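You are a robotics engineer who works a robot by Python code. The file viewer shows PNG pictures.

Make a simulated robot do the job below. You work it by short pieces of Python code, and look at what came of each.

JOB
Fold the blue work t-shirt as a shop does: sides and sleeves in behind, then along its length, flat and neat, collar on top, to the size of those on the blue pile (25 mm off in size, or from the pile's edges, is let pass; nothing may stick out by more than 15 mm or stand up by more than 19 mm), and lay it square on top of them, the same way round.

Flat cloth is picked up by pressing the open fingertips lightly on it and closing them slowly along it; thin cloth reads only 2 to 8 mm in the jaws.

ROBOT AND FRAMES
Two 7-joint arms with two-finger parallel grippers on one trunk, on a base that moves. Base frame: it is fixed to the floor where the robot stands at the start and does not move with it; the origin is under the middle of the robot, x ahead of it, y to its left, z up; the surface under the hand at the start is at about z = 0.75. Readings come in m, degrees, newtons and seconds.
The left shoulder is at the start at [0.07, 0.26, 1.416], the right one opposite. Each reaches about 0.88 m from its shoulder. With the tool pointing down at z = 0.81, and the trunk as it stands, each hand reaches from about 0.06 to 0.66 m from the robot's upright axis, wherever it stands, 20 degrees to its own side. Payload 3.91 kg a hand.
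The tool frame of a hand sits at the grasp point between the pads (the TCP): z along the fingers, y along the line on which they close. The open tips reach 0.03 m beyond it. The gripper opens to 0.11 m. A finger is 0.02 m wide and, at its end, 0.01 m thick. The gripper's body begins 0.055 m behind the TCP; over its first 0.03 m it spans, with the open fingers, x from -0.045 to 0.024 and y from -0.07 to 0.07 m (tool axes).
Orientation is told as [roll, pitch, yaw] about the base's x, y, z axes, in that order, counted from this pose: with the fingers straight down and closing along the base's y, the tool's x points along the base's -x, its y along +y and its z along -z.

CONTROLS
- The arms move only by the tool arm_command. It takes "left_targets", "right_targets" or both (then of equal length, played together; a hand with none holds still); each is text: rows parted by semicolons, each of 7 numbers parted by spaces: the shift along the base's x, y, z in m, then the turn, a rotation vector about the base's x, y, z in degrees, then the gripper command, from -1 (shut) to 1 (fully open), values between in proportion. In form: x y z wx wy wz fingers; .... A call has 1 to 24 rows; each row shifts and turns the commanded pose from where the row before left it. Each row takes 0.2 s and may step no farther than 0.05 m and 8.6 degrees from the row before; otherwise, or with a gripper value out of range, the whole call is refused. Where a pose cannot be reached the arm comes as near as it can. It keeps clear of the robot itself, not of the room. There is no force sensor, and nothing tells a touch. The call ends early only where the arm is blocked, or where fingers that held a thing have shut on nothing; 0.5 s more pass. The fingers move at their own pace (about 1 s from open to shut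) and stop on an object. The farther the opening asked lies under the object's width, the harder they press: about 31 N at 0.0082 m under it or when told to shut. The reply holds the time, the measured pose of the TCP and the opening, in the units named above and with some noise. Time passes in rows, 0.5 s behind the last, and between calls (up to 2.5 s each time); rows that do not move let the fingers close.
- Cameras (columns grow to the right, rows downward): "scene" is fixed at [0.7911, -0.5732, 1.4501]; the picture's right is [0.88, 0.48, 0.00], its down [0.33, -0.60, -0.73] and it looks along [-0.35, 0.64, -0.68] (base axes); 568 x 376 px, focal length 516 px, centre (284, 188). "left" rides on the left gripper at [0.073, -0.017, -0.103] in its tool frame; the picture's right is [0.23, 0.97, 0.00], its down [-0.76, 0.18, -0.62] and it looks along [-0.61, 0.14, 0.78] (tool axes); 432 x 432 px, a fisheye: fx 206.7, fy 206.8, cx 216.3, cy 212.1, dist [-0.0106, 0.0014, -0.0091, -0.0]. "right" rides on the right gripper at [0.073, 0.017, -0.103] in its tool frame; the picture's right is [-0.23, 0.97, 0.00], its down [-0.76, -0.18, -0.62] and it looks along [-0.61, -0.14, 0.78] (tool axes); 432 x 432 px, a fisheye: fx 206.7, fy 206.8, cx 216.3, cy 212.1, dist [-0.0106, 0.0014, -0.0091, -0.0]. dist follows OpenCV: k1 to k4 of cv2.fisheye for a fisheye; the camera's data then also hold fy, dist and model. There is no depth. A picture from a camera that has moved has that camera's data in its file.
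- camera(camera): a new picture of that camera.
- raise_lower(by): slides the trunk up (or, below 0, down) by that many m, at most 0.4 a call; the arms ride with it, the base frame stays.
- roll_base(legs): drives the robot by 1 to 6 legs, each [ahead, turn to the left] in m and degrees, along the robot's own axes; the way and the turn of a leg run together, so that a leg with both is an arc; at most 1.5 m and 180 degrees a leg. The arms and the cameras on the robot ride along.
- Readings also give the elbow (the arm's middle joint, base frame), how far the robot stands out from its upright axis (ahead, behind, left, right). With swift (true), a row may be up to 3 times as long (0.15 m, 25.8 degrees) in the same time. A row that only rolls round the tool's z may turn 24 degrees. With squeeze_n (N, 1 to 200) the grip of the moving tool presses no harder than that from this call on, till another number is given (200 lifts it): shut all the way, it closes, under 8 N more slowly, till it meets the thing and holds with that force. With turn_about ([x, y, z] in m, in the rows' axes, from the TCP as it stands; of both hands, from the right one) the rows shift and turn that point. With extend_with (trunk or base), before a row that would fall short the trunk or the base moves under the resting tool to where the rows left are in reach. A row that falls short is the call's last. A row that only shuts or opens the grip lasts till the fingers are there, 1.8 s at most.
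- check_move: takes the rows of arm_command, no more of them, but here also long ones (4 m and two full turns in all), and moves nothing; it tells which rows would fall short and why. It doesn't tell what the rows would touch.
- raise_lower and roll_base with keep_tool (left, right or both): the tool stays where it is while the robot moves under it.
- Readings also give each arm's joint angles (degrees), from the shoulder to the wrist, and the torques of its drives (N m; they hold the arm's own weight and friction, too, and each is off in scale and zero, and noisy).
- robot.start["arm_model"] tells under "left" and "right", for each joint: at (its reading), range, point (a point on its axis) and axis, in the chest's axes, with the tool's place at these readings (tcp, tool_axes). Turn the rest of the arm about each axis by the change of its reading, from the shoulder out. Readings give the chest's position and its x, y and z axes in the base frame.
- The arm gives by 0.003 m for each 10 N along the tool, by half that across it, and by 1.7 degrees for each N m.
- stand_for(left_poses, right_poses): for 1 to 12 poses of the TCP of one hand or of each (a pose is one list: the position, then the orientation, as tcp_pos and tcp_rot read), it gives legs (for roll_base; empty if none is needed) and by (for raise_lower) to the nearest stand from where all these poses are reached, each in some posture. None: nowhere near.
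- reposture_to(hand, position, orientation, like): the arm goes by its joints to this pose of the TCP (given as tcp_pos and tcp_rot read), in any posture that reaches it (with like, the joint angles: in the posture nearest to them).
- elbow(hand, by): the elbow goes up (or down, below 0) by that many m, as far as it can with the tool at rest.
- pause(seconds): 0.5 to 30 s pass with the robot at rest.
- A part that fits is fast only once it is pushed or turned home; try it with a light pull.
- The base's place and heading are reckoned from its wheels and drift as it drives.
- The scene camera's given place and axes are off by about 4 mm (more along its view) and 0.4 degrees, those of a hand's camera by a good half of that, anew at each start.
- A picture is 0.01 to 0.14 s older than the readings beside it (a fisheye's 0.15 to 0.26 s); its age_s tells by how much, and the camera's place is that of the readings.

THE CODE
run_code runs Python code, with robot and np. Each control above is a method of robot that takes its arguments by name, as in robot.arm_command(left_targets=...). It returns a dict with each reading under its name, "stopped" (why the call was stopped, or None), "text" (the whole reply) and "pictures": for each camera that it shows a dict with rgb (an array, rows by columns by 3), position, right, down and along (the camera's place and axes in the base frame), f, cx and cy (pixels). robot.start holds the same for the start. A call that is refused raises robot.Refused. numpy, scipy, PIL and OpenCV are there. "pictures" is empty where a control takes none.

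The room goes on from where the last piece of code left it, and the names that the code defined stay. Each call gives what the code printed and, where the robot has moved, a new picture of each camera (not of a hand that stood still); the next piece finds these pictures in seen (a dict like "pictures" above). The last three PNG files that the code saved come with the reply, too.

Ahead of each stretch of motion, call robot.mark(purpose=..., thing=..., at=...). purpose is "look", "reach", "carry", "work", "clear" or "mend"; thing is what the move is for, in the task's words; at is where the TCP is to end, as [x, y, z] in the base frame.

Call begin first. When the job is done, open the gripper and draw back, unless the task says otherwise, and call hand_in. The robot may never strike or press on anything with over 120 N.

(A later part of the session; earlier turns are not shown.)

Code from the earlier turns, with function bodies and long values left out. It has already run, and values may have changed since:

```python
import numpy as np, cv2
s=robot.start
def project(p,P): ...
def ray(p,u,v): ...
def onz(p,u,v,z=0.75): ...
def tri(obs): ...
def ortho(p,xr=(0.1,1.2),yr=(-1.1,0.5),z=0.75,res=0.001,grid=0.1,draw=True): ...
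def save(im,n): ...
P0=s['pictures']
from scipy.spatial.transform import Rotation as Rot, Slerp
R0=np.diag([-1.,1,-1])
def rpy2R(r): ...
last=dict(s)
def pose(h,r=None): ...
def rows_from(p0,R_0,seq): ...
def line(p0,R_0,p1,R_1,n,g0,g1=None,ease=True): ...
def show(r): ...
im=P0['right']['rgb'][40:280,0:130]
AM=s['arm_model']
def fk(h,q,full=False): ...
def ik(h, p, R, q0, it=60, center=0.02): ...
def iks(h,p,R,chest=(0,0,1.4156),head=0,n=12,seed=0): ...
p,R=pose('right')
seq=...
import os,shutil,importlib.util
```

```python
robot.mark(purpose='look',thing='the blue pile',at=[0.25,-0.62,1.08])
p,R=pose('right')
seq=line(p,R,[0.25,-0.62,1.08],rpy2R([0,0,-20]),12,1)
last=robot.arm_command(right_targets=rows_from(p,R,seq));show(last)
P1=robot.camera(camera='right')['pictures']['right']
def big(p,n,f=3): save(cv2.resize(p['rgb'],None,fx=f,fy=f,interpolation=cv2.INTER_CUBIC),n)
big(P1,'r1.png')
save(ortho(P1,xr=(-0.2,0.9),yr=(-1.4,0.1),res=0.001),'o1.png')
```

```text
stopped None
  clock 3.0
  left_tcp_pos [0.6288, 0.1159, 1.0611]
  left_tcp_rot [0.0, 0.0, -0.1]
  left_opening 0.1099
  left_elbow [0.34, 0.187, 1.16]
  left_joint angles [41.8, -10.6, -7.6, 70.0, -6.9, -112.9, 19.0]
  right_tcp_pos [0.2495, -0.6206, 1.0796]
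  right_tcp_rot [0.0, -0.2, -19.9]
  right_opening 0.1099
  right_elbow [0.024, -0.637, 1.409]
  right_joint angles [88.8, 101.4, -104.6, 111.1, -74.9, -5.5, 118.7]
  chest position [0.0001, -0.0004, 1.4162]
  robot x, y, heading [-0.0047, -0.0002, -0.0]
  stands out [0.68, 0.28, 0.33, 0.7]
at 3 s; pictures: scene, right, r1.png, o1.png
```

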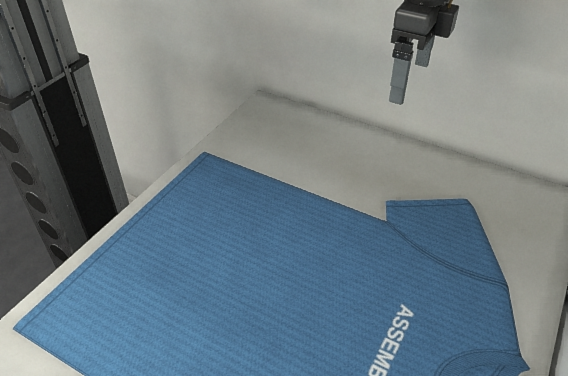

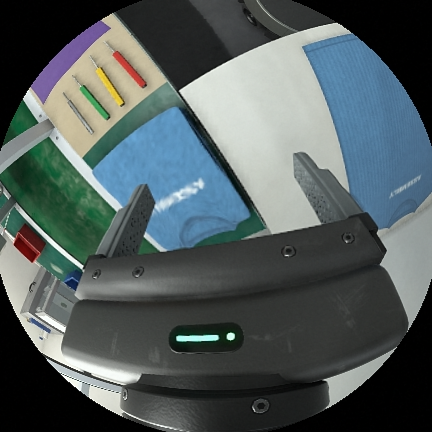

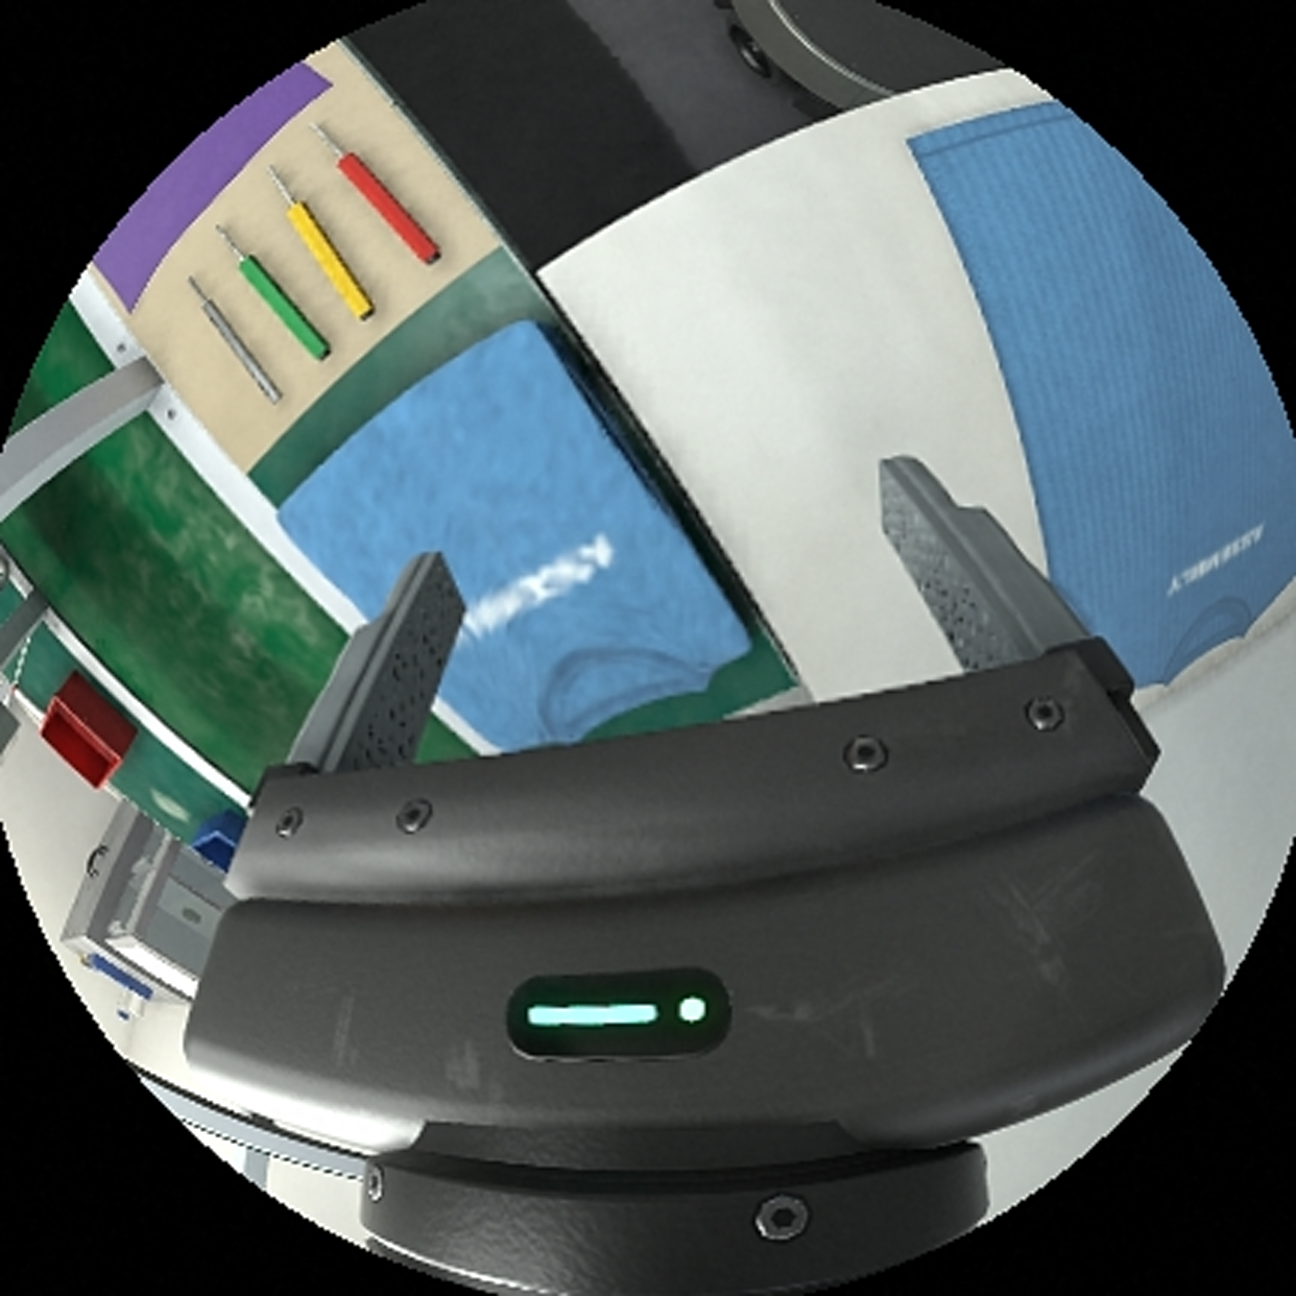

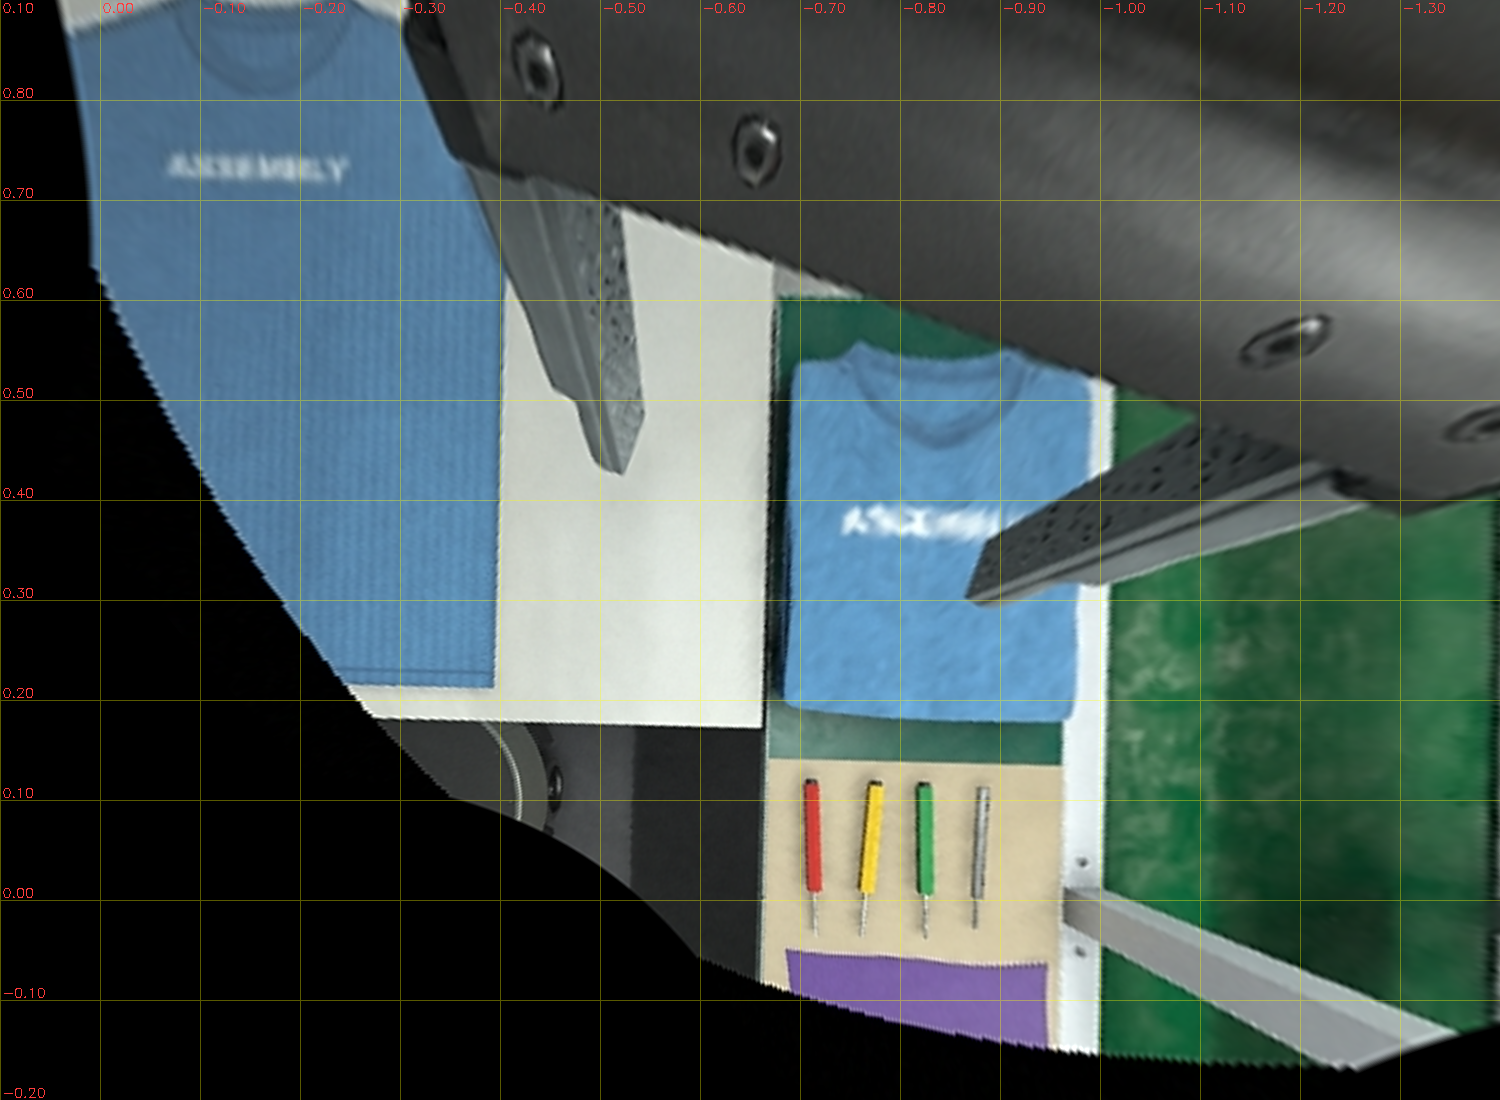

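```python
def gray(im): return cv2.cvtColor(im,cv2.COLOR_RGB2GRAY).astype(np.float32)
best=[]
for z in np.arange(0.74,0.83,0.005):
    a=gray(ortho(P0['right'],xr=(0.33,0.58),yr=(-0.86,-0.70),z=z,draw=False));b=gray(ortho(P1,xr=(0.33,0.58),yr=(-0.86,-0.70),z=z,draw=False))
    a=cv2.GaussianBlur(a,(0,0),2)-cv2.GaussianBlur(a,(0,0),15);b=cv2.GaussianBlur(b,(0,0),2)-cv2.GaussianBlur(b,(0,0),15)
    best.append((round(z,3),round(float(np.corrcoef(a.ravel(),b.ravel())[0,1]),3)))
print(best)
zp=max(best,key=lambda t:t[1])[0]
A=ortho(P0['right'],xr=(0.1,0.65),yr=(-1.05,-0.6),z=zp,res=0.0006,grid=0.05);B=ortho(P1,xr=(0.1,0.65),yr=(-1.05,-0.6),z=zp,res=0.0006,grid=0.05)
save(np.hstack([A,B]),'pile.png')
S1=robot.camera(camera='scene')['pictures']['scene'];big(S1,'s1.png')
save(ortho(S1,xr=(0.1,1.0),yr=(-0.5,0.45),z=0.755,res=0.0008,grid=0.05),'os1.png')
```

```text
[(np.float64(0.74), -0.2), (np.float64(0.745), -0.222), (np.float64(0.75), -0.205), (np.float64(0.755), -0.137), (np.float64(0.76), -0.02), (np.float64(0.765), 0.21), (np.float64(0.77), 0.463), (np.float64(0.775), 0.652), (np.float64(0.78), 0.705), (np.float64(0.785), 0.619), (np.float64(0.79), 0.455), (np.float64(0.795), 0.316), (np.float64(0.8), 0.179), (np.float64(0.805), 0.053), (np.float64(0.81), -0.052), (np.float64(0.815), -0.126), (np.float64(0.82), -0.139), (np.float64(0.825), -0.094)]
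at 3 s; pictures: pile.png, s1.png, os1.png
```

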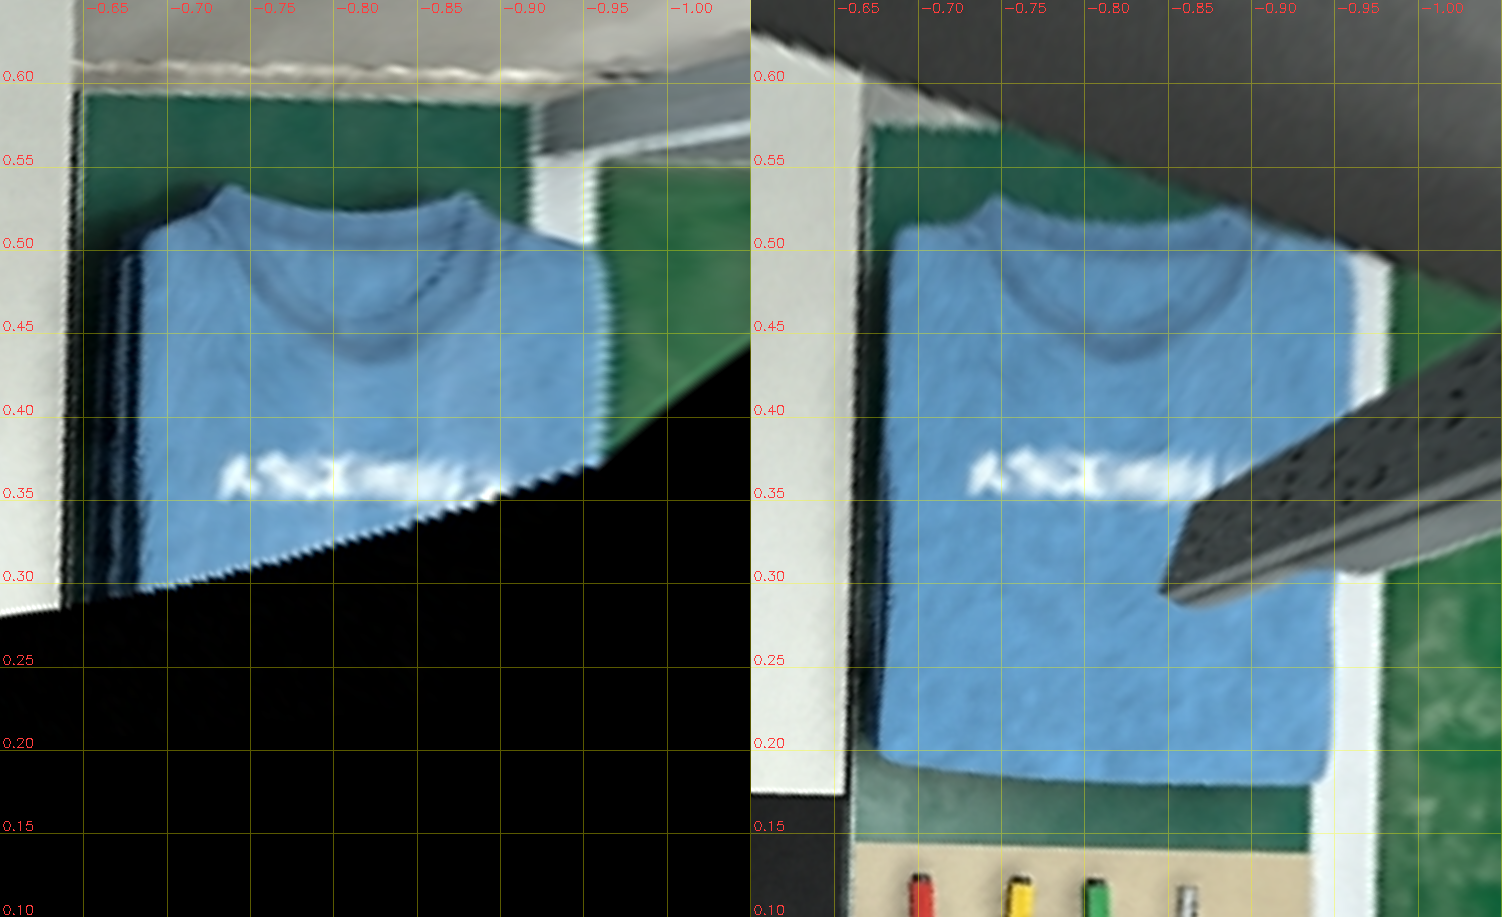

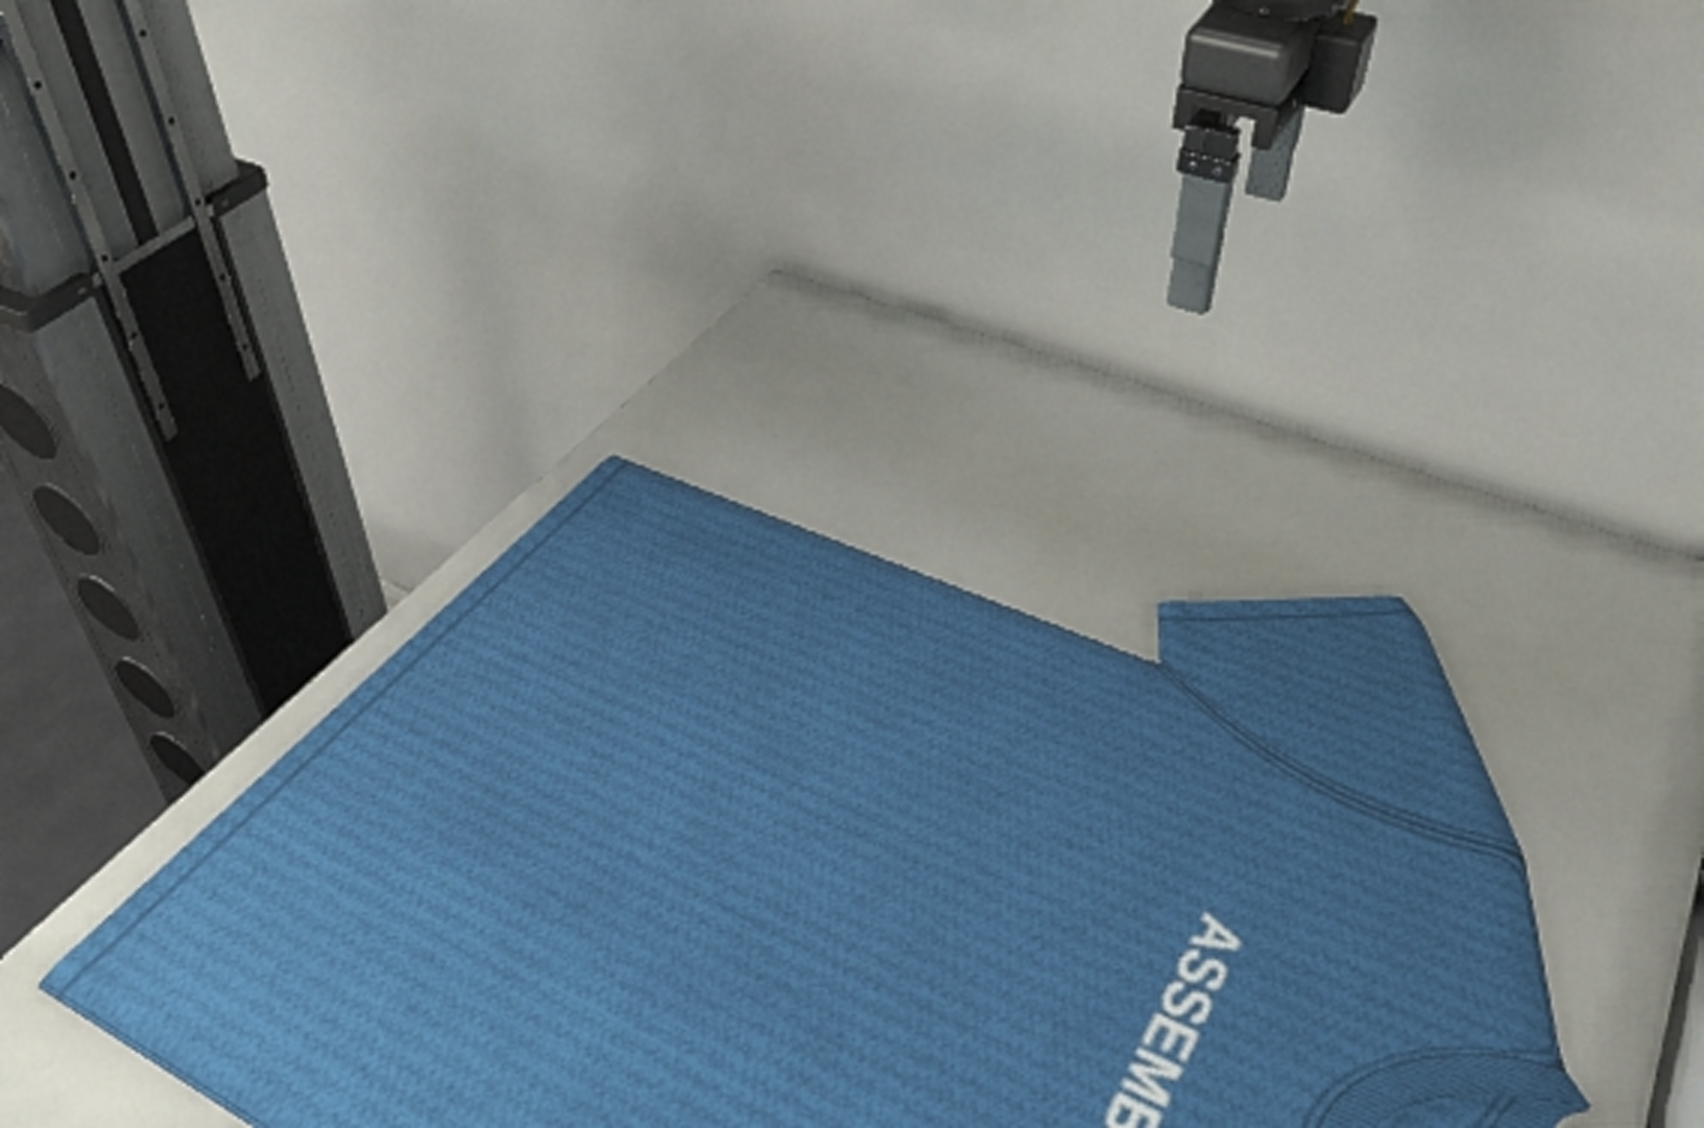

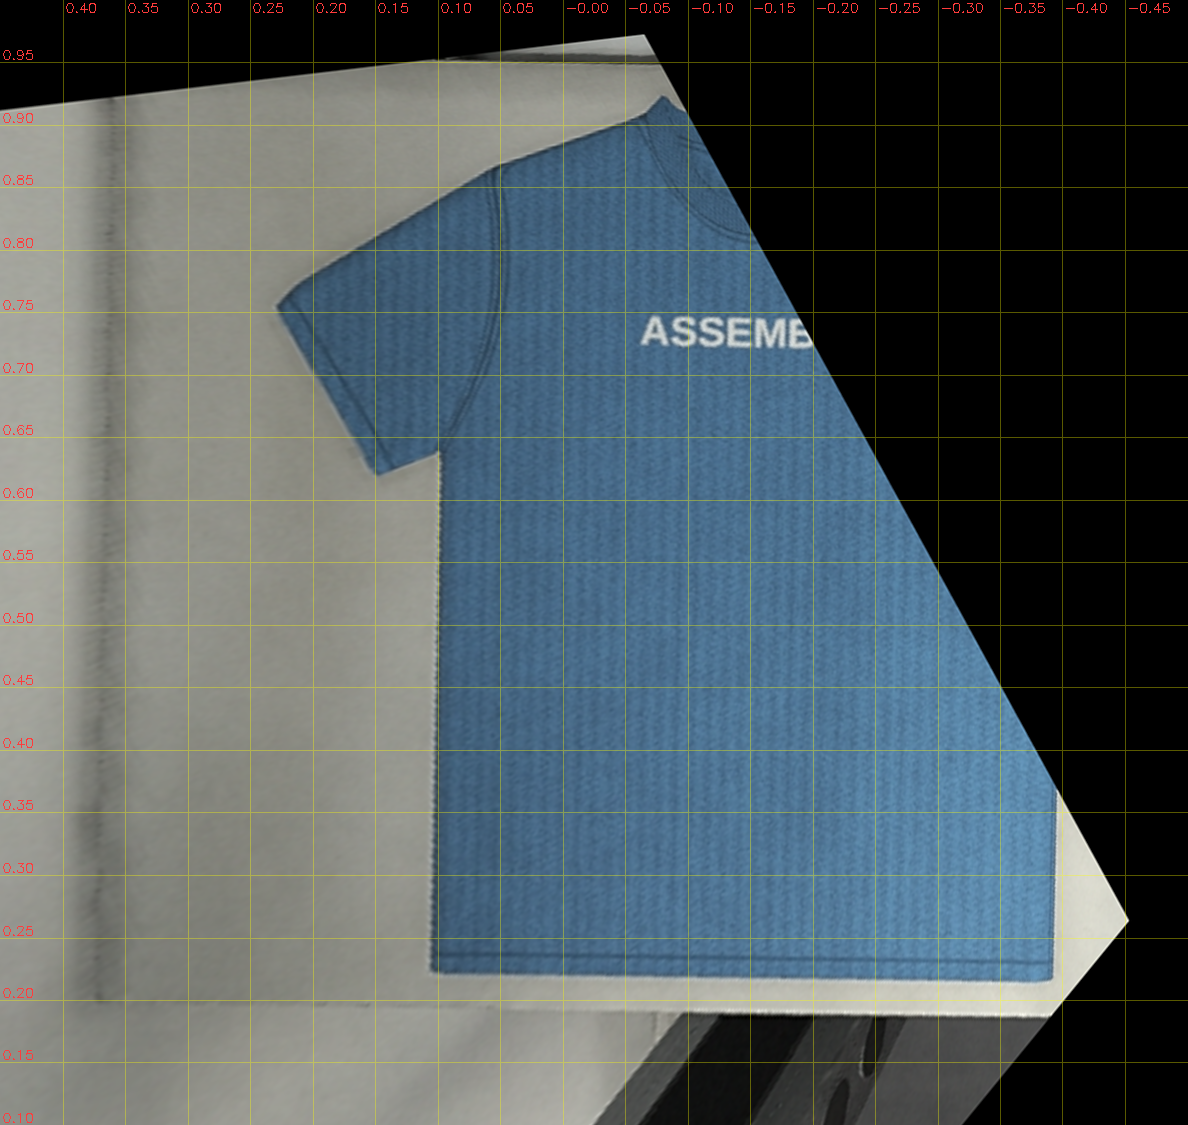

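```python
im=P1['rgb'][0:110,100:360].astype(float);im=(255*(im/255)**0.45).astype(np.uint8)
save(cv2.resize(im,None,fx=6,fy=6,interpolation=cv2.INTER_CUBIC),'floor.png')
from scipy.optimize import least_squares
def sym(p,a,b):
    def f(v):
        u1=project(p,[v[0],-v[1],v[2]]);u2=project(p,[v[0],v[1],v[2]])
        return [u1[0]-a[0],u1[1]-a[1],u2[0]-b[0],u2[1]-b[1]]
    r=least_squares(f,[-0.1,0.05,0.7]);return r.x,r.fun
print(sym(S1,(168/3,437/3),(255/3,378/3)))
print(sym(S1,(35/3,325/3),(265/3,178/3)))
for z in (0.15,0.25,0.3,0.35):
    print(z,[onz(P1,u/3,v/3,z)[:2].round(3) for u,v in [(735,8),(770,55),(840,108)]])
print([onz(P1,u/3,v/3,0)[:2].round(3) for u,v in [(570,10),(640,90),(695,170)]])
print(tri([(P0['right'],68/3,565/3),(P1,490/3,752/3)]))
print('post',[onz(P1,u/3,v/3,0.72).round(3) for u,v in [(142,358),(162,385),(150,410)]])
print('bench',tri([(P0['right'],288/3,557/3),(P1,795/3,686/3)]))
im=P0['left']['rgb'].astype(float)
save(cv2.resize(S1['rgb'][280:376,420:568],None,fx=8,fy=8,interpolation=cv2.INTER_CUBIC),'collar.png')
save(cv2.resize(S1['rgb'][280:376,0:148],None,fx=8,fy=8,interpolation=cv2.INTER_CUBIC),'hem.png')
```

```text
(array([-0.0549678 ,  0.04191844,  0.76582524]), array([ 0.22033972,  0.30984798, -0.23110723, -0.32498957]))
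(array([-0.0543107 ,  0.10166865,  0.8994864 ]), array([-0.56287566, -0.9323523 ,  0.63844499,  1.05752601]))
0.15 [array([-0.074, -0.254]), array([ 0.03 , -0.258]), array([ 0.161, -0.209])]
0.25 [array([-0.048, -0.286]), array([ 0.045, -0.289]), array([ 0.163, -0.245])]
0.3 [array([-0.036, -0.301]), array([ 0.053, -0.305]), array([ 0.165, -0.263])]
0.35 [array([-0.023, -0.317]), array([ 0.061, -0.32 ]), array([ 0.166, -0.281])]
[array([-0.262, -0.451]), array([-0.039, -0.45 ]), array([ 0.148, -0.457])]
(array([ 0.52654928, -1.0137001 ,  0.73253049]), [0.0037693171326821434, 0.0037693171326820146])
post [array([-0.036, -0.994,  0.72 ]), array([ 0.002, -0.995,  0.72 ]), array([ 0.006, -1.028,  0.72 ])]
bench (array([ 0.6092849 , -0.68185851,  0.74464357]), [0.0013981232351693907, 0.0013981232351691726])
at 3 s; pictures: floor.png, collar.png, hem.png
```

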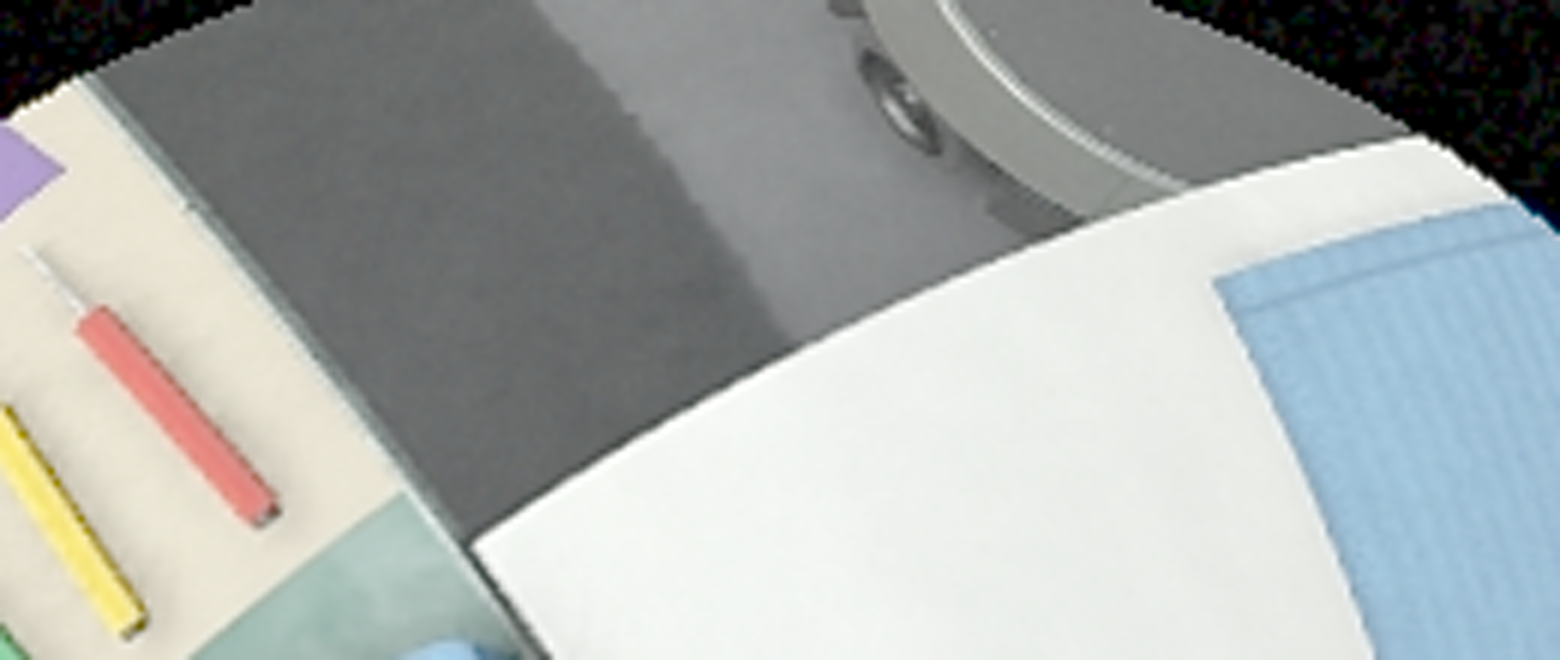

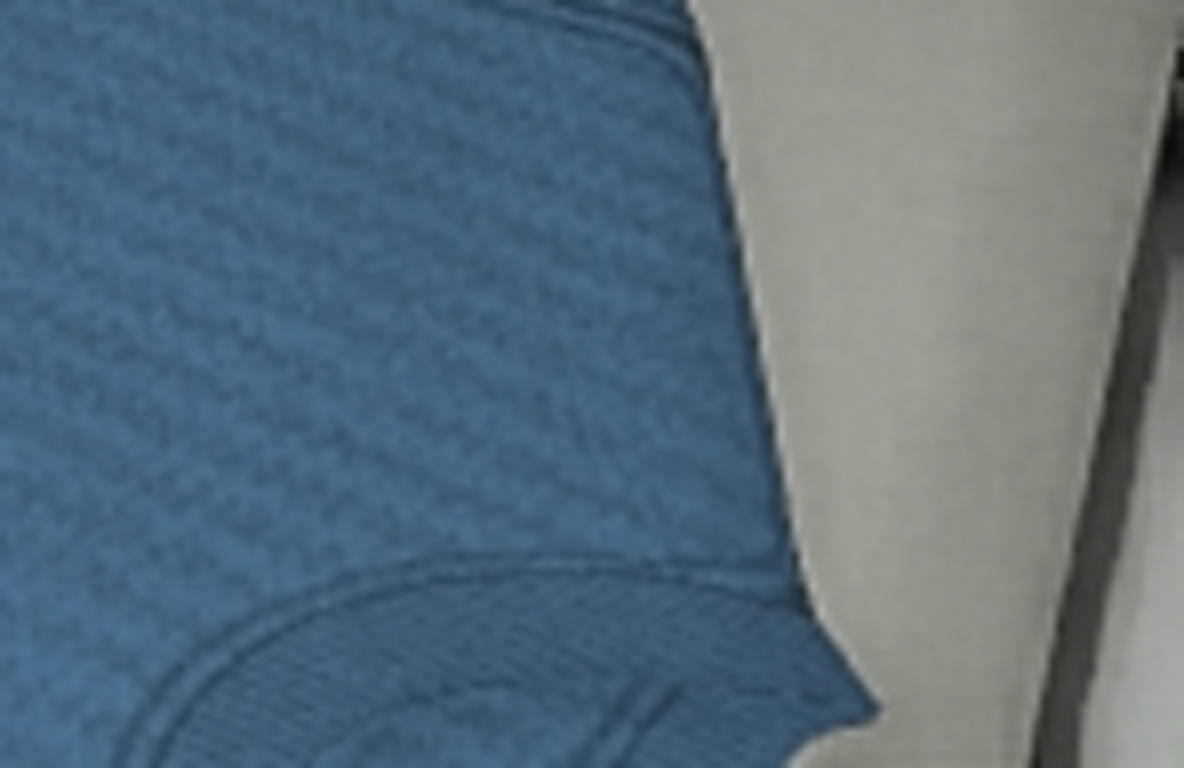

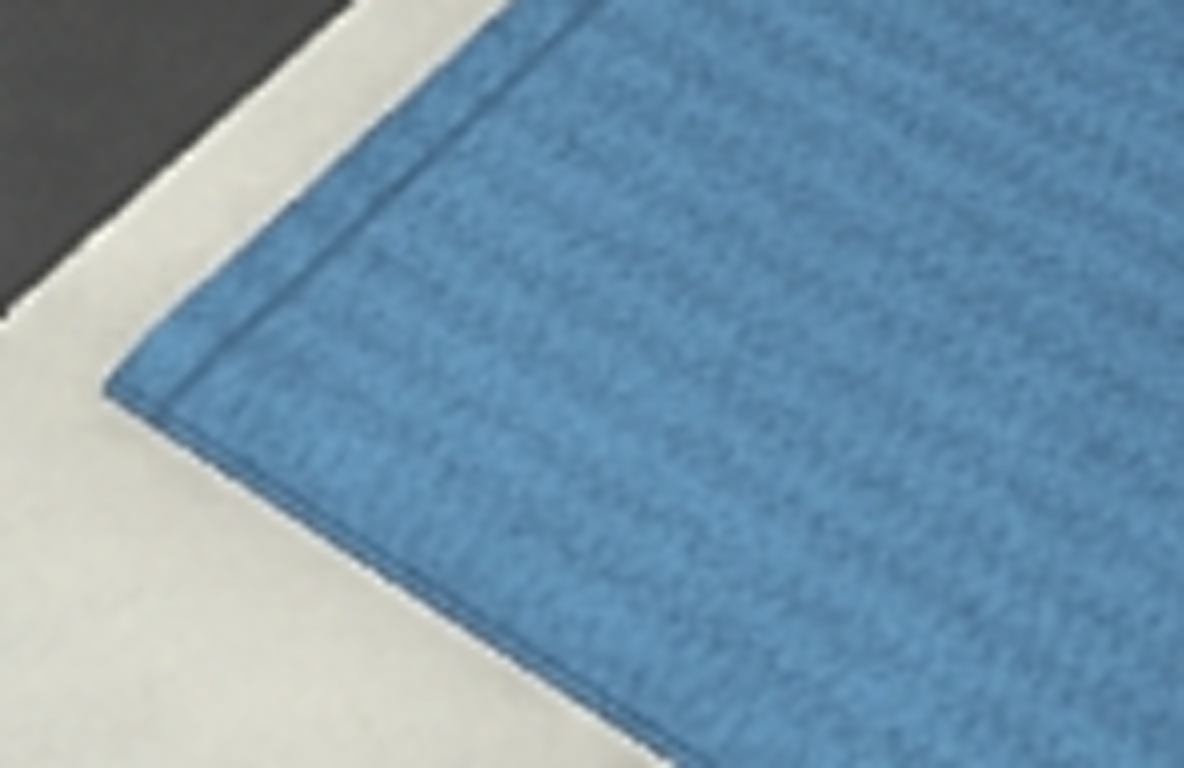

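```python
def Rz(a): return Rot.from_euler('z',a,degrees=True)
def Ry(a): return Rot.from_euler('y',a,degrees=True)
def Rx(a): return Rot.from_euler('x',a,degrees=True)
def track(h,poses,q0,st,verbose=True,center=0.02):
    # st=(x,y,heading,chest z)
    H=Rz(st[2]);c=np.array([st[0],st[1],st[3]]);q=np.array(q0,float);out=[]
    for p,R in poses:
        q,e,a,pts=ik(h,H.inv().apply(np.asarray(p)-c),H.inv()*R,q,it=25,center=center)
        el=H.apply(pts[3])+c;wr=H.apply(pts[5])+c
        out.append((q.copy(),e,a,el,wr))
        if verbose: print(h[0],np.round(p,2),q.round().astype(int),f'e={e*1000:.0f} a={a:.0f}','el',el.round(2),'wr',wr.round(2))
    return out
def pair(c,ang,d,tilt=0):
    # ridge direction (right hand -> left hand) at angle ang from +x ; tilt about the ridge
    e=np.array([np.cos(np.radians(ang)),np.sin(np.radians(ang)),0]);R=Rz(ang)*Rx(-tilt)
    return (np.array(c)+e*d/2,R),(np.array(c)-e*d/2,R)
print(pair([0,0,0],90,0.6,40)[0][1].apply([0,0,-1]))
qL=last['left_joint angles'];qR=last['right_joint angles']
for st in [(0.05,-0.2,-55,1.30),(0.05,-0.2,-45,1.28),(0.06,-0.25,-45,1.30)]:
    print(st)
    L=[];Rr=[]
    for t in np.linspace(0,1,5):
        c=np.array([0.553,-0.283,0.78])*(1-t)+np.array([0.50,-0.33,1.2])*t
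        a,b=pair(c,40*t,0.62,30*t);L.append(a);Rr.append(b)
    track('left',[([0.8,-0.3,0.9],Rz(0))]*2+L,qL,st);track('right',[([0.24,-0.3,0.9],Rz(0))]*2+Rr,qR,st)
```

```text
[ 6.42787610e-01 -1.66533454e-16 -7.66044443e-01]
(0.05, -0.2, -55, 1.3)
l [ 0.8 -0.3  0.9] [  28   19   25   79    9 -112   15] e=0 a=0 el [ 0.53 -0.19  1.  ] wr [ 0.8  -0.3   1.09]
l [ 0.8 -0.3  0.9] [  28   19   26   79    8 -112   16] e=0 a=0 el [ 0.52 -0.19  1.  ] wr [ 0.8  -0.3   1.09]
l [ 0.86 -0.28  0.78] [ 38  25  29  36   5 -81  12] e=0 a=0 el [ 0.58 -0.2   1.05] wr [ 0.86 -0.28  0.97]
l [ 0.85 -0.24  0.88] [  30   21   40   72    9 -105   12] e=0 a=0 el [ 0.54 -0.18  1.01] wr [ 0.84 -0.22  1.07]
l [ 0.82 -0.2   0.99] [  28   19   47   93   11 -114   15] e=31 a=5 el [ 0.52 -0.17  1.  ] wr [ 0.8  -0.16  1.14]
l [ 0.78 -0.16  1.1 ] [  31   11   60  111   -4 -114   27] e=89 a=12 el [ 0.5  -0.22  0.99] wr [ 0.73 -0.14  1.18]
l [ 0.74 -0.13  1.2 ] [  28   12   53  127   11 -114   31] e=125 a=20 el [ 0.49 -0.2   0.99] wr [ 0.67 -0.13  1.23]
r [ 0.24 -0.3   0.9 ] [  71  -22 -108  113  -83  -21  171] e=21 a=4 el [ 0.2  -0.57  1.18] wr [ 0.23 -0.33  1.09]
r [ 0.24 -0.3   0.9 ] [  71  -22 -108  113  -83  -21  171] e=21 a=4 el [ 0.2  -0.57  1.18] wr [ 0.23 -0.33  1.09]
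r [ 0.24 -0.28  0.78] [  48  -22 -112   87  -83  -38  149] e=5 a=1 el [ 0.16 -0.51  1.06] wr [ 0.24 -0.29  0.97]
r [ 0.23 -0.35  0.88] [  74  -22 -113  112  -83  -23  161] e=16 a=4 el [ 0.2  -0.57  1.19] wr [ 0.23 -0.35  1.07]
r [ 0.24 -0.41  0.99] [  97  -22 -107  127  -83  -11  163] e=10 a=2 el [ 0.21 -0.59  1.33] wr [ 0.22 -0.38  1.18]
r [ 0.24 -0.47  1.1 ] [ 126  -19 -107  134  -67   -3  155] e=0 a=0 el [ 0.16 -0.56  1.5 ] wr [ 0.21 -0.41  1.27]
r [ 0.26 -0.53  1.2 ] [ 138   -4 -103  134  -66    1  132] e=0 a=0 el [ 0.07 -0.58  1.57] wr [ 0.2  -0.46  1.36]
(0.05, -0.2, -45, 1.28)
l [ 0.8 -0.3  0.9] [  38   14   13   71    6 -111   20] e=0 a=0 el [ 0.53 -0.17  1.01] wr [ 0.8  -0.3   1.09]
l [ 0.8 -0.3  0.9] [  38   14   14   71    6 -111   20] e=0 a=0 el [ 0.53 -0.17  1.01] wr [ 0.8  -0.3   1.09]
l [ 0.86 -0.28  0.78] [ 56  21  13  10   0 -69  21] e=1 a=0 el [ 0.6  -0.18  1.11] wr [ 0.86 -0.28  0.97]
l [ 0.85 -0.24  0.88] [  39   16   30   65   -2 -103   24] e=0 a=0 el [ 0.54 -0.16  1.02] wr [ 0.84 -0.22  1.07]
l [ 0.82 -0.2   0.99] [  38   11   42   88   -9 -114   31] e=28 a=4 el [ 0.52 -0.17  1.01] wr [ 0.8  -0.16  1.15]
l [ 0.78 -0.16  1.1 ] [  34    9   40  106    6 -114   29] e=89 a=11 el [ 0.5  -0.17  0.98] wr [ 0.74 -0.14  1.18]
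l [ 0.74 -0.13  1.2 ] [  38    0   50  122   -9 -114   41] e=142 a=16 el [ 0.47 -0.23  0.99] wr [ 0.66 -0.13  1.22]
r [ 0.24 -0.3   0.9 ] [  74  -22 -106  108  -83  -14  171] e=33 a=6 el [ 0.26 -0.54  1.18] wr [ 0.28 -0.31  1.07]
r [ 0.24 -0.3   0.9 ] [  74  -22 -106  108  -83  -14  171] e=33 a=6 el [ 0.26 -0.54  1.18] wr [ 0.28 -0.31  1.07]
r [ 0.24 -0.28  0.78] [  57  -21 -116   97  -82  -32  168] e=0 a=0 el [ 0.23 -0.51  1.08] wr [ 0.24 -0.28  0.97]
r [ 0.23 -0.35  0.88] [  78  -21 -113  115  -83  -17  171] e=17 a=3 el [ 0.27 -0.56  1.2 ] wr [ 0.25 -0.34  1.07]
r [ 0.24 -0.41  0.99] [ 100  -18 -106  131  -83   -6  171] e=16 a=3 el [ 0.26 -0.58  1.33] wr [ 0.24 -0.38  1.17]
r [ 0.24 -0.47  1.1 ] [ 132  -14 -109  143  -63   -1  166] e=0 a=0 el [ 0.19 -0.54  1.51] wr [ 0.21 -0.41  1.27]
r [ 0.26 -0.53  1.2 ] [ 143    2 -105  142  -65    6  141] e=0 a=0 el [ 0.09 -0.59  1.58] wr [ 0.2  -0.46  1.36]
(0.06, -0.25, -45, 1.3)
l [ 0.8 -0.3  0.9] [  32   15   16   77   12 -112   13] e=0 a=0 el [ 0.52 -0.19  1.01] wr [ 0.8  -0.3   1.09]
l [ 0.8 -0.3  0.9] [  32   15   17   77   10 -112   14] e=0 a=0 el [ 0.52 -0.19  1.01] wr [ 0.8  -0.3   1.09]
l [ 0.86 -0.28  0.78] [ 44  20  21  31   6 -78  10] e=0 a=0 el [ 0.58 -0.21  1.06] wr [ 0.86 -0.28  0.97]
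l [ 0.85 -0.24  0.88] [  34   17   31   70   11 -104    9] e=0 a=0 el [ 0.54 -0.18  1.02] wr [ 0.84 -0.22  1.07]
l [ 0.82 -0.2   0.99] [  31   15   39   90   11 -114   14] e=28 a=4 el [ 0.52 -0.18  1.01] wr [ 0.8  -0.16  1.15]
l [ 0.78 -0.16  1.1 ] [  33    7   52  108   -4 -114   26] e=86 a=12 el [ 0.5  -0.22  1.  ] wr [ 0.74 -0.14  1.19]
l [ 0.74 -0.13  1.2 ] [  30    8   45  124   11 -114   30] e=129 a=19 el [ 0.49 -0.21  0.99] wr [ 0.67 -0.13  1.23]
r [ 0.24 -0.3   0.9 ] [  66  -22 -107  107  -83  -21  171] e=36 a=8 el [ 0.26 -0.58  1.15] wr [ 0.27 -0.34  1.07]
r [ 0.24 -0.3   0.9 ] [  66  -22 -107  107  -83  -21  171] e=36 a=8 el [ 0.26 -0.58  1.15] wr [ 0.27 -0.34  1.07]
r [ 0.24 -0.28  0.78] [  47  -22 -114   90  -83  -39  163] e=9 a=2 el [ 0.21 -0.53  1.06] wr [ 0.24 -0.3   0.96]
r [ 0.23 -0.35  0.88] [  71  -22 -114  113  -83  -22  171] e=27 a=6 el [ 0.27 -0.59  1.18] wr [ 0.25 -0.36  1.06]
r [ 0.24 -0.41  0.99] [  95  -22 -106  127  -83   -7  171] e=30 a=6 el [ 0.29 -0.6   1.32] wr [ 0.25 -0.4   1.17]
r [ 0.24 -0.47  1.1 ] [ 134  -22 -107  141  -58    0  171] e=9 a=2 el [ 0.22 -0.54  1.53] wr [ 0.22 -0.42  1.28]
r [ 0.26 -0.53  1.2 ] [ 169  -17 -124  143  -27    2  148] e=1 a=0 el [ 0.08 -0.45  1.64] wr [ 0.2  -0.46  1.36]
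at 3 s; pictures: none, as the robot has not moved
```

```python
def fam(h,p,R,st,n=14):
    res=iks(h,p,R,chest=(st[0],st[1],st[3]),head=st[2],n=n)
    out=[]
    for q,el,m in sorted(res,key=lambda r:-r[2]):
        if all(np.abs(q-o[0]).max()>35 for o in out): out.append((q,el,m))
    print(h,np.round(p,2),R.as_euler('xyz',degrees=True).round(),st)
    for q,el,m in out: print('     ',q.astype(int),el,m)
st=(0.05,-0.17,-55,1.40)
fam('left',[0.86,-0.29,0.78],Ry(-25),st)
fam('right',[0.24,-0.28,0.78],Rz(0),st)
fam('right',[0.24,-0.28,0.78],Rz(180),st)
st=(0.05,-0.2,0,1.42)
for t in (45,70):
  fam('left',[0.80,0.16,1.30],Rz(90)*Rx(-t),st)
  fam('right',[0.80,-0.46,1.30],Rz(90)*Rx(-t),st)
  fam('right',[0.80,-0.46,1.30],Rz(90)*Rx(-t)*Rz(180),st)
fam('left',[0.28,0.16,0.78],Rz(90)*Rx(-40),st)
fam('right',[0.28,-0.46,0.78],Rz(90)*Rx(-40),st)
fam('right',[0.28,-0.46,0.78],Rz(90)*Rx(-40)*Rz(180),st)
```

```text
left [ 0.86 -0.29  0.78] [  0. -25.   0.] (0.05, -0.17, -55, 1.4)
      [ 34  23   2  22  -1 -40  44] [ 0.55 -0.17  1.13] 20
      [  51   22  142   11   18   17 -102] [ 0.58 -0.19  1.16] 5
right [ 0.24 -0.28  0.78] [0. 0. 0.] (0.05, -0.17, -55, 1.4)
      [  7  -6 -67  76 -38 -83  50] [-0.03 -0.38  1.03] 17
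      [ -2 -10 -72  75  44 -82 -27] [-0.05 -0.32  1.03] 13
right [ 0.24 -0.28  0.78] [  0.   0. 180.] (0.05, -0.17, -55, 1.4)
      [  11   -7  -69   73  -52  -80 -114] [-0.01 -0.4   1.04] 16
      [ -6 -16 -66  71  61 -76 131] [-0.03 -0.28  1.04] 7
left [0.8  0.16 1.3 ] [-45.   0.  90.] (0.05, -0.2, 0, 1.42)
      [ 106   41 -106   79  -51  -14 -144] [0.41 0.29 1.5 ] 28
      [109 -17 111  78  56 -18 -60] [ 0.47 -0.02  1.53] 6
      [ -59  146   42   82  -34   -5 -130] [0.41 0.25 1.57] 1
right [ 0.8  -0.46  1.3 ] [-45.   0.  90.] (0.05, -0.2, 0, 1.42)
      [101  32 -95  80 -61 -23  43] [ 0.45 -0.63  1.48] 23
      [  54    1   -5   86   18  -95 -103] [ 0.44 -0.46  1.22] 20
      [121 -22 139  84  35  -8 116] [ 0.44 -0.34  1.59] 1
right [ 0.8  -0.46  1.3 ] [ 45.   0. -90.] (0.05, -0.2, 0, 1.42)
      [ 106   31 -104   81  -57  -20 -133] [ 0.45 -0.63  1.5 ] 27
      [ 54  -1   7  85 -25 -95 108] [ 0.44 -0.46  1.22] 20
      [121 -22 139  84  35  -8 -64] [ 0.44 -0.34  1.59] 1
left [0.8  0.16 1.3 ] [-70.   0.  90.] (0.05, -0.2, 0, 1.42)
      [ 43  15   7  93 -38 -61 124] [0.39 0.16 1.18] 38
      [ 101   50 -113   94  -16  -38 -155] [0.38 0.33 1.46] 17
      [ -59  144   28   95   -2  -35 -133] [0.4  0.27 1.56] 3
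      [106 -22 118  93  37 -51 -58] [ 0.47 -0.06  1.51] 1
right [ 0.8  -0.46  1.3 ] [-70.   0.  90.] (0.05, -0.2, 0, 1.42)
      [ 84  41 -84  96 -30 -52  20] [ 0.42 -0.69  1.39] 48
      [ 59  34 -44  96 -32 -59 -11] [ 0.41 -0.65  1.27] 48
      [ 45  18 -17  96 -22 -66 -47] [ 0.4  -0.57  1.19] 41
right [ 0.8  -0.46  1.3 ] [ 70.   0. -90.] (0.05, -0.2, 0, 1.42)
      [ 43  12 -10  97 -16 -67 119] [ 0.39 -0.54  1.17] 35
      [ 101   39 -111   96  -26  -48 -143] [ 0.43 -0.67  1.47] 29
      [ 41  -4   3  97   5 -68  80] [ 0.39 -0.43  1.16] 19
left [0.28 0.16 0.78] [-40.   0.  90.] (0.05, -0.2, 0, 1.42)
      [-37   4  17  96 -18 -19  96] [-0.09  0.09  1.1 ] 27
      [  40   -2  146   92   60  -92 -116] [0.34 0.06 1.11] 1
      [ 12 -22 119  88 -81 -55  46] [ 0.18 -0.06  1.06] 1
right [ 0.28 -0.46  0.78] [-40.   0.  90.] (0.05, -0.2, 0, 1.42)
      [-31  25 -38  98  31 -24 -68] [-0.04 -0.6   1.11] 35
      [-12  37 -75  96  53 -33 -52] [ 0.06 -0.66  1.1 ] 31
      [164 145 113  96  49 -31 -55] [ 0.04 -0.66  1.11] 2
right [ 0.28 -0.46  0.78] [ 40.   0. -90.] (0.05, -0.2, 0, 1.42)
      [-39   7  -9  99   8 -20  96] [-0.09 -0.5   1.11] 27
at 3 s; pictures: none, as the robot has not moved
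```

```python
ZT=0.752
def tcp_of(F,R): return np.asarray(F)-0.03*R.apply([0,0,-1])
def ridge(c,ang,d,tilt,inL=25,inR=0):
    e=np.array([np.cos(np.radians(ang)),np.sin(np.radians(ang)),0]);R=Rz(ang)*Rx(-tilt)
    RL=R*Ry(-inL);RR=R*Ry(-inR)
    return (tcp_of(np.array(c)+e*d/2,RL),RL),(tcp_of(np.array(c)-e*d/2,RR),RR)
from scipy.interpolate import PchipInterpolator as PC
def keys(K,n):
    K=np.array(K,float);f=PC(np.arange(len(K)),K);return f(np.linspace(0,len(K)-1,n))
stA=(0.095,-0.11,-50,1.36)
K1=[[0.553,-0.283,0.755,0,0],[0.555,-0.26,0.90,8,12],[0.58,-0.27,1.08,30,45],[0.62,-0.28,1.25,55,70]]
K2=[[0.62,-0.28,1.25,55,70],[0.72,-0.26,1.30,80,72],[0.81,-0.24,1.29,90,70],[0.60,-0.24,1.13,90,55],[0.40,-0.24,0.93,90,42],[0.29,-0.24,0.765,90,40]]
def run(K,n,st,qL,qR,**k):
    P=[ridge(r[:3],r[3],0.62,r[4],**k) for r in keys(K,n)]
    a=track('left',[P[0][0]]*2+[p[0] for p in P],qL,st,False);b=track('right',[P[0][1]]*2+[p[1] for p in P],qR,st,False)
    for i in range(2,n+2):
        print(P[i-2][0][0].round(2),a[i][0].round().astype(int),f'{a[i][1]*1e3:.0f}',a[i][3].round(2),'|',P[i-2][1][0].round(2),b[i][0].round().astype(int),f'{b[i][1]*1e3:.0f}',b[i][3].round(2))
    return a[-1][0],b[-1][0]
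np.set_printoptions(linewidth=220,suppress=True)
q1,q2=run(K1,10,stA,[34,23,2,22,-1,-40,44],[7,-6,-67,76,-38,-83,50])
print();q1,q2=run(K2,16,(0.095,-0.11,-12,1.36),q1,q2)
```

```text
[ 0.85 -0.28  0.78] [ 30  16  -8  46   3 -59  49] 0 [ 0.55 -0.09  1.06] | [ 0.24 -0.28  0.78] [ -5   2 -49  99 -27 -95  26] 0 [-0.06 -0.32  0.98]
[ 0.85 -0.26  0.83] [ 24  18  -2  63   0 -69  49] 0 [ 0.54 -0.05  1.04] | [ 0.24 -0.28  0.83] [  -5    2  -54  107  -19 -104   21] 0 [-0.06 -0.31  0.98]
[ 0.85 -0.24  0.88] [ 19  18   8  77  -5 -76  50] 0 [ 0.52 -0.03  1.03] | [ 0.24 -0.28  0.88] [   0    3  -61  115  -12 -113   18] 0 [-0.04 -0.34  0.98]
[ 0.85 -0.21  0.93] [ 17  14  20  89 -10 -83  49] 0 [ 0.51 -0.03  1.02] | [ 0.25 -0.3   0.93] [   5    8  -66  121  -10 -114   17] 30 [-0.05 -0.38  0.98]
[ 0.85 -0.18  0.98] [ 19   7  36 101 -14 -88  45] 0 [ 0.48 -0.07  1.02] | [ 0.26 -0.32  0.99] [  21   15  -82  127    5 -114   12] 58 [-0.02 -0.48  1.01]
[ 0.84 -0.14  1.04] [ 27  -3  54 113 -11 -92  32] 0 [ 0.47 -0.14  1.03] | [ 0.28 -0.37  1.04] [  32   16  -84  132    1 -114    8] 60 [ 0.01 -0.53  1.05]
[ 0.83 -0.1   1.1 ] [ 35  -7  64 123   0 -96  19] 0 [ 0.47 -0.18  1.06] | [ 0.3  -0.41  1.1 ] [  -4  -22  -16  143  -83 -114   -8] 37 [ 0.06 -0.24  1.01]
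[ 0.81 -0.07  1.15] [ 36  -5  61 132  14 -99  17] 0 [ 0.49 -0.18  1.06] | [ 0.33 -0.44  1.16] [   7  -22  -17  143  -77 -114  -18] 22 [ 0.1  -0.29  1.02]
[ 0.79 -0.04  1.21] [  29    2   53  141   22 -100   30] 0 [ 0.5  -0.13  1.04] | [ 0.37 -0.48  1.21] [  20  -22  -19  138  -70 -114  -25] 2 [ 0.15 -0.34  1.04]
[ 0.77 -0.02  1.26] [ 46  -3  68 143   0 -98  35] 29 [ 0.53 -0.2   1.11] | [ 0.42 -0.52  1.26] [  39   -1  -36  132  -34 -101  -31] 0 [ 0.13 -0.51  1.08]

[ 0.77 -0.02  1.26] [ 41  25 -31 121   0 -85 121] 0 [0.49 0.22 1.11] | [ 0.42 -0.52  1.26] [  47   50  -51  143    0 -114  -18] 107 [ 0.25 -0.69  1.19]
[0.76 0.01 1.28] [ 57  37 -54 125   9 -97 138] 0 [0.53 0.28 1.2 ] | [ 0.5  -0.54  1.28] [  28   14    2  143    0 -103  -78] 39 [ 0.29 -0.51  1.05]
[0.75 0.03 1.3 ] [  66   39  -63  126   10 -107  146] 0 [0.55 0.28 1.25] | [ 0.57 -0.56  1.3 ] [  34   13   -3  137   29  -99 -106] 0 [ 0.32 -0.51  1.07]
[0.75 0.04 1.31] [  72   40  -70  124   12 -113  150] 0 [0.55 0.28 1.27] | [ 0.64 -0.56  1.31] [  42   -2    6  124   41  -95 -137] 0 [ 0.38 -0.43  1.1 ]
[0.76 0.05 1.31] [  72   39  -68  120    9 -114  153] 0 [0.56 0.28 1.27] | [ 0.7  -0.56  1.31] [  52  -19   30  111   14  -88 -141] 0 [ 0.43 -0.33  1.16]
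[0.78 0.05 1.3 ] [  70   37  -65  116    5 -114  154] 0 [0.56 0.27 1.26] | [ 0.76 -0.55  1.31] [  56  -18   39   98  -20  -82 -116] 0 [ 0.44 -0.35  1.18]
[0.78 0.06 1.3 ] [  72   37  -69  113   10 -114  152] 0 [0.56 0.27 1.27] | [ 0.78 -0.55  1.3 ] [ 56 -11  35  90 -39 -77 -92] 0 [ 0.44 -0.39  1.17]
[0.75 0.06 1.27] [  58   37  -52  120   -7 -114  158] 21 [0.53 0.28 1.21] | [ 0.74 -0.55  1.27] [ 56 -15  46  97 -56 -85 -87] 0 [ 0.44 -0.37  1.17]
[0.66 0.06 1.21] [  52   45  -63  132    1 -114  162] 41 [0.5  0.32 1.19] | [ 0.66 -0.55  1.21] [ 59 -22  68 105 -83 -94 -82] 28 [ 0.44 -0.33  1.18]
[0.58 0.06 1.15] [  15  -12   17  143  -83 -114  157] 45 [0.33 0.04 1.01] | [ 0.58 -0.55  1.15] [  30  -14   26  126   31 -105 -156] 0 [ 0.33 -0.35  1.05]
[0.51 0.06 1.08] [   1   -5    8  143  -83 -114  171] 60 [0.25 0.09 0.98] | [ 0.51 -0.55  1.08] [  15   -4   16  132   53 -108 -165] 0 [ 0.24 -0.39  1.  ]
[0.44 0.06 1.01] [ -10   -7    8  143  -83 -114  171] 57 [0.18 0.09 0.98] | [ 0.44 -0.55  1.02] [   1   13   -1  136   83 -107 -171] 7 [ 0.13 -0.47  0.99]
[0.38 0.06 0.95] [ -18   -9    7  143  -83 -114  171] 51 [0.12 0.1  0.99] | [ 0.38 -0.55  0.95] [  -8   12   -1  137   83 -103 -171] 29 [ 0.07 -0.45  0.99]
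[0.34 0.06 0.89] [ -24   -9    7  143  -83 -114  171] 67 [0.08 0.1  1.01] | [ 0.34 -0.55  0.89] [ -14   11   -2  137   83  -99 -171] 54 [ 0.04 -0.43  0.99]
[0.3  0.06 0.84] [ -29  -10    7  143  -83 -114  171] 101 [0.06 0.1  1.02] | [ 0.3  -0.55  0.84] [ -17    9   -3  134   83  -95 -171] 78 [ 0.02 -0.42  0.99]
[0.27 0.06 0.79] [ -30  -10    7  139  -83 -114  171] 132 [0.05 0.1  1.02] | [ 0.27 -0.55  0.79] [ -19    8   -4  130   83  -92 -171] 102 [ 0.01 -0.41  1.  ]
at 3 s; pictures: none, as the robot has not moved
```

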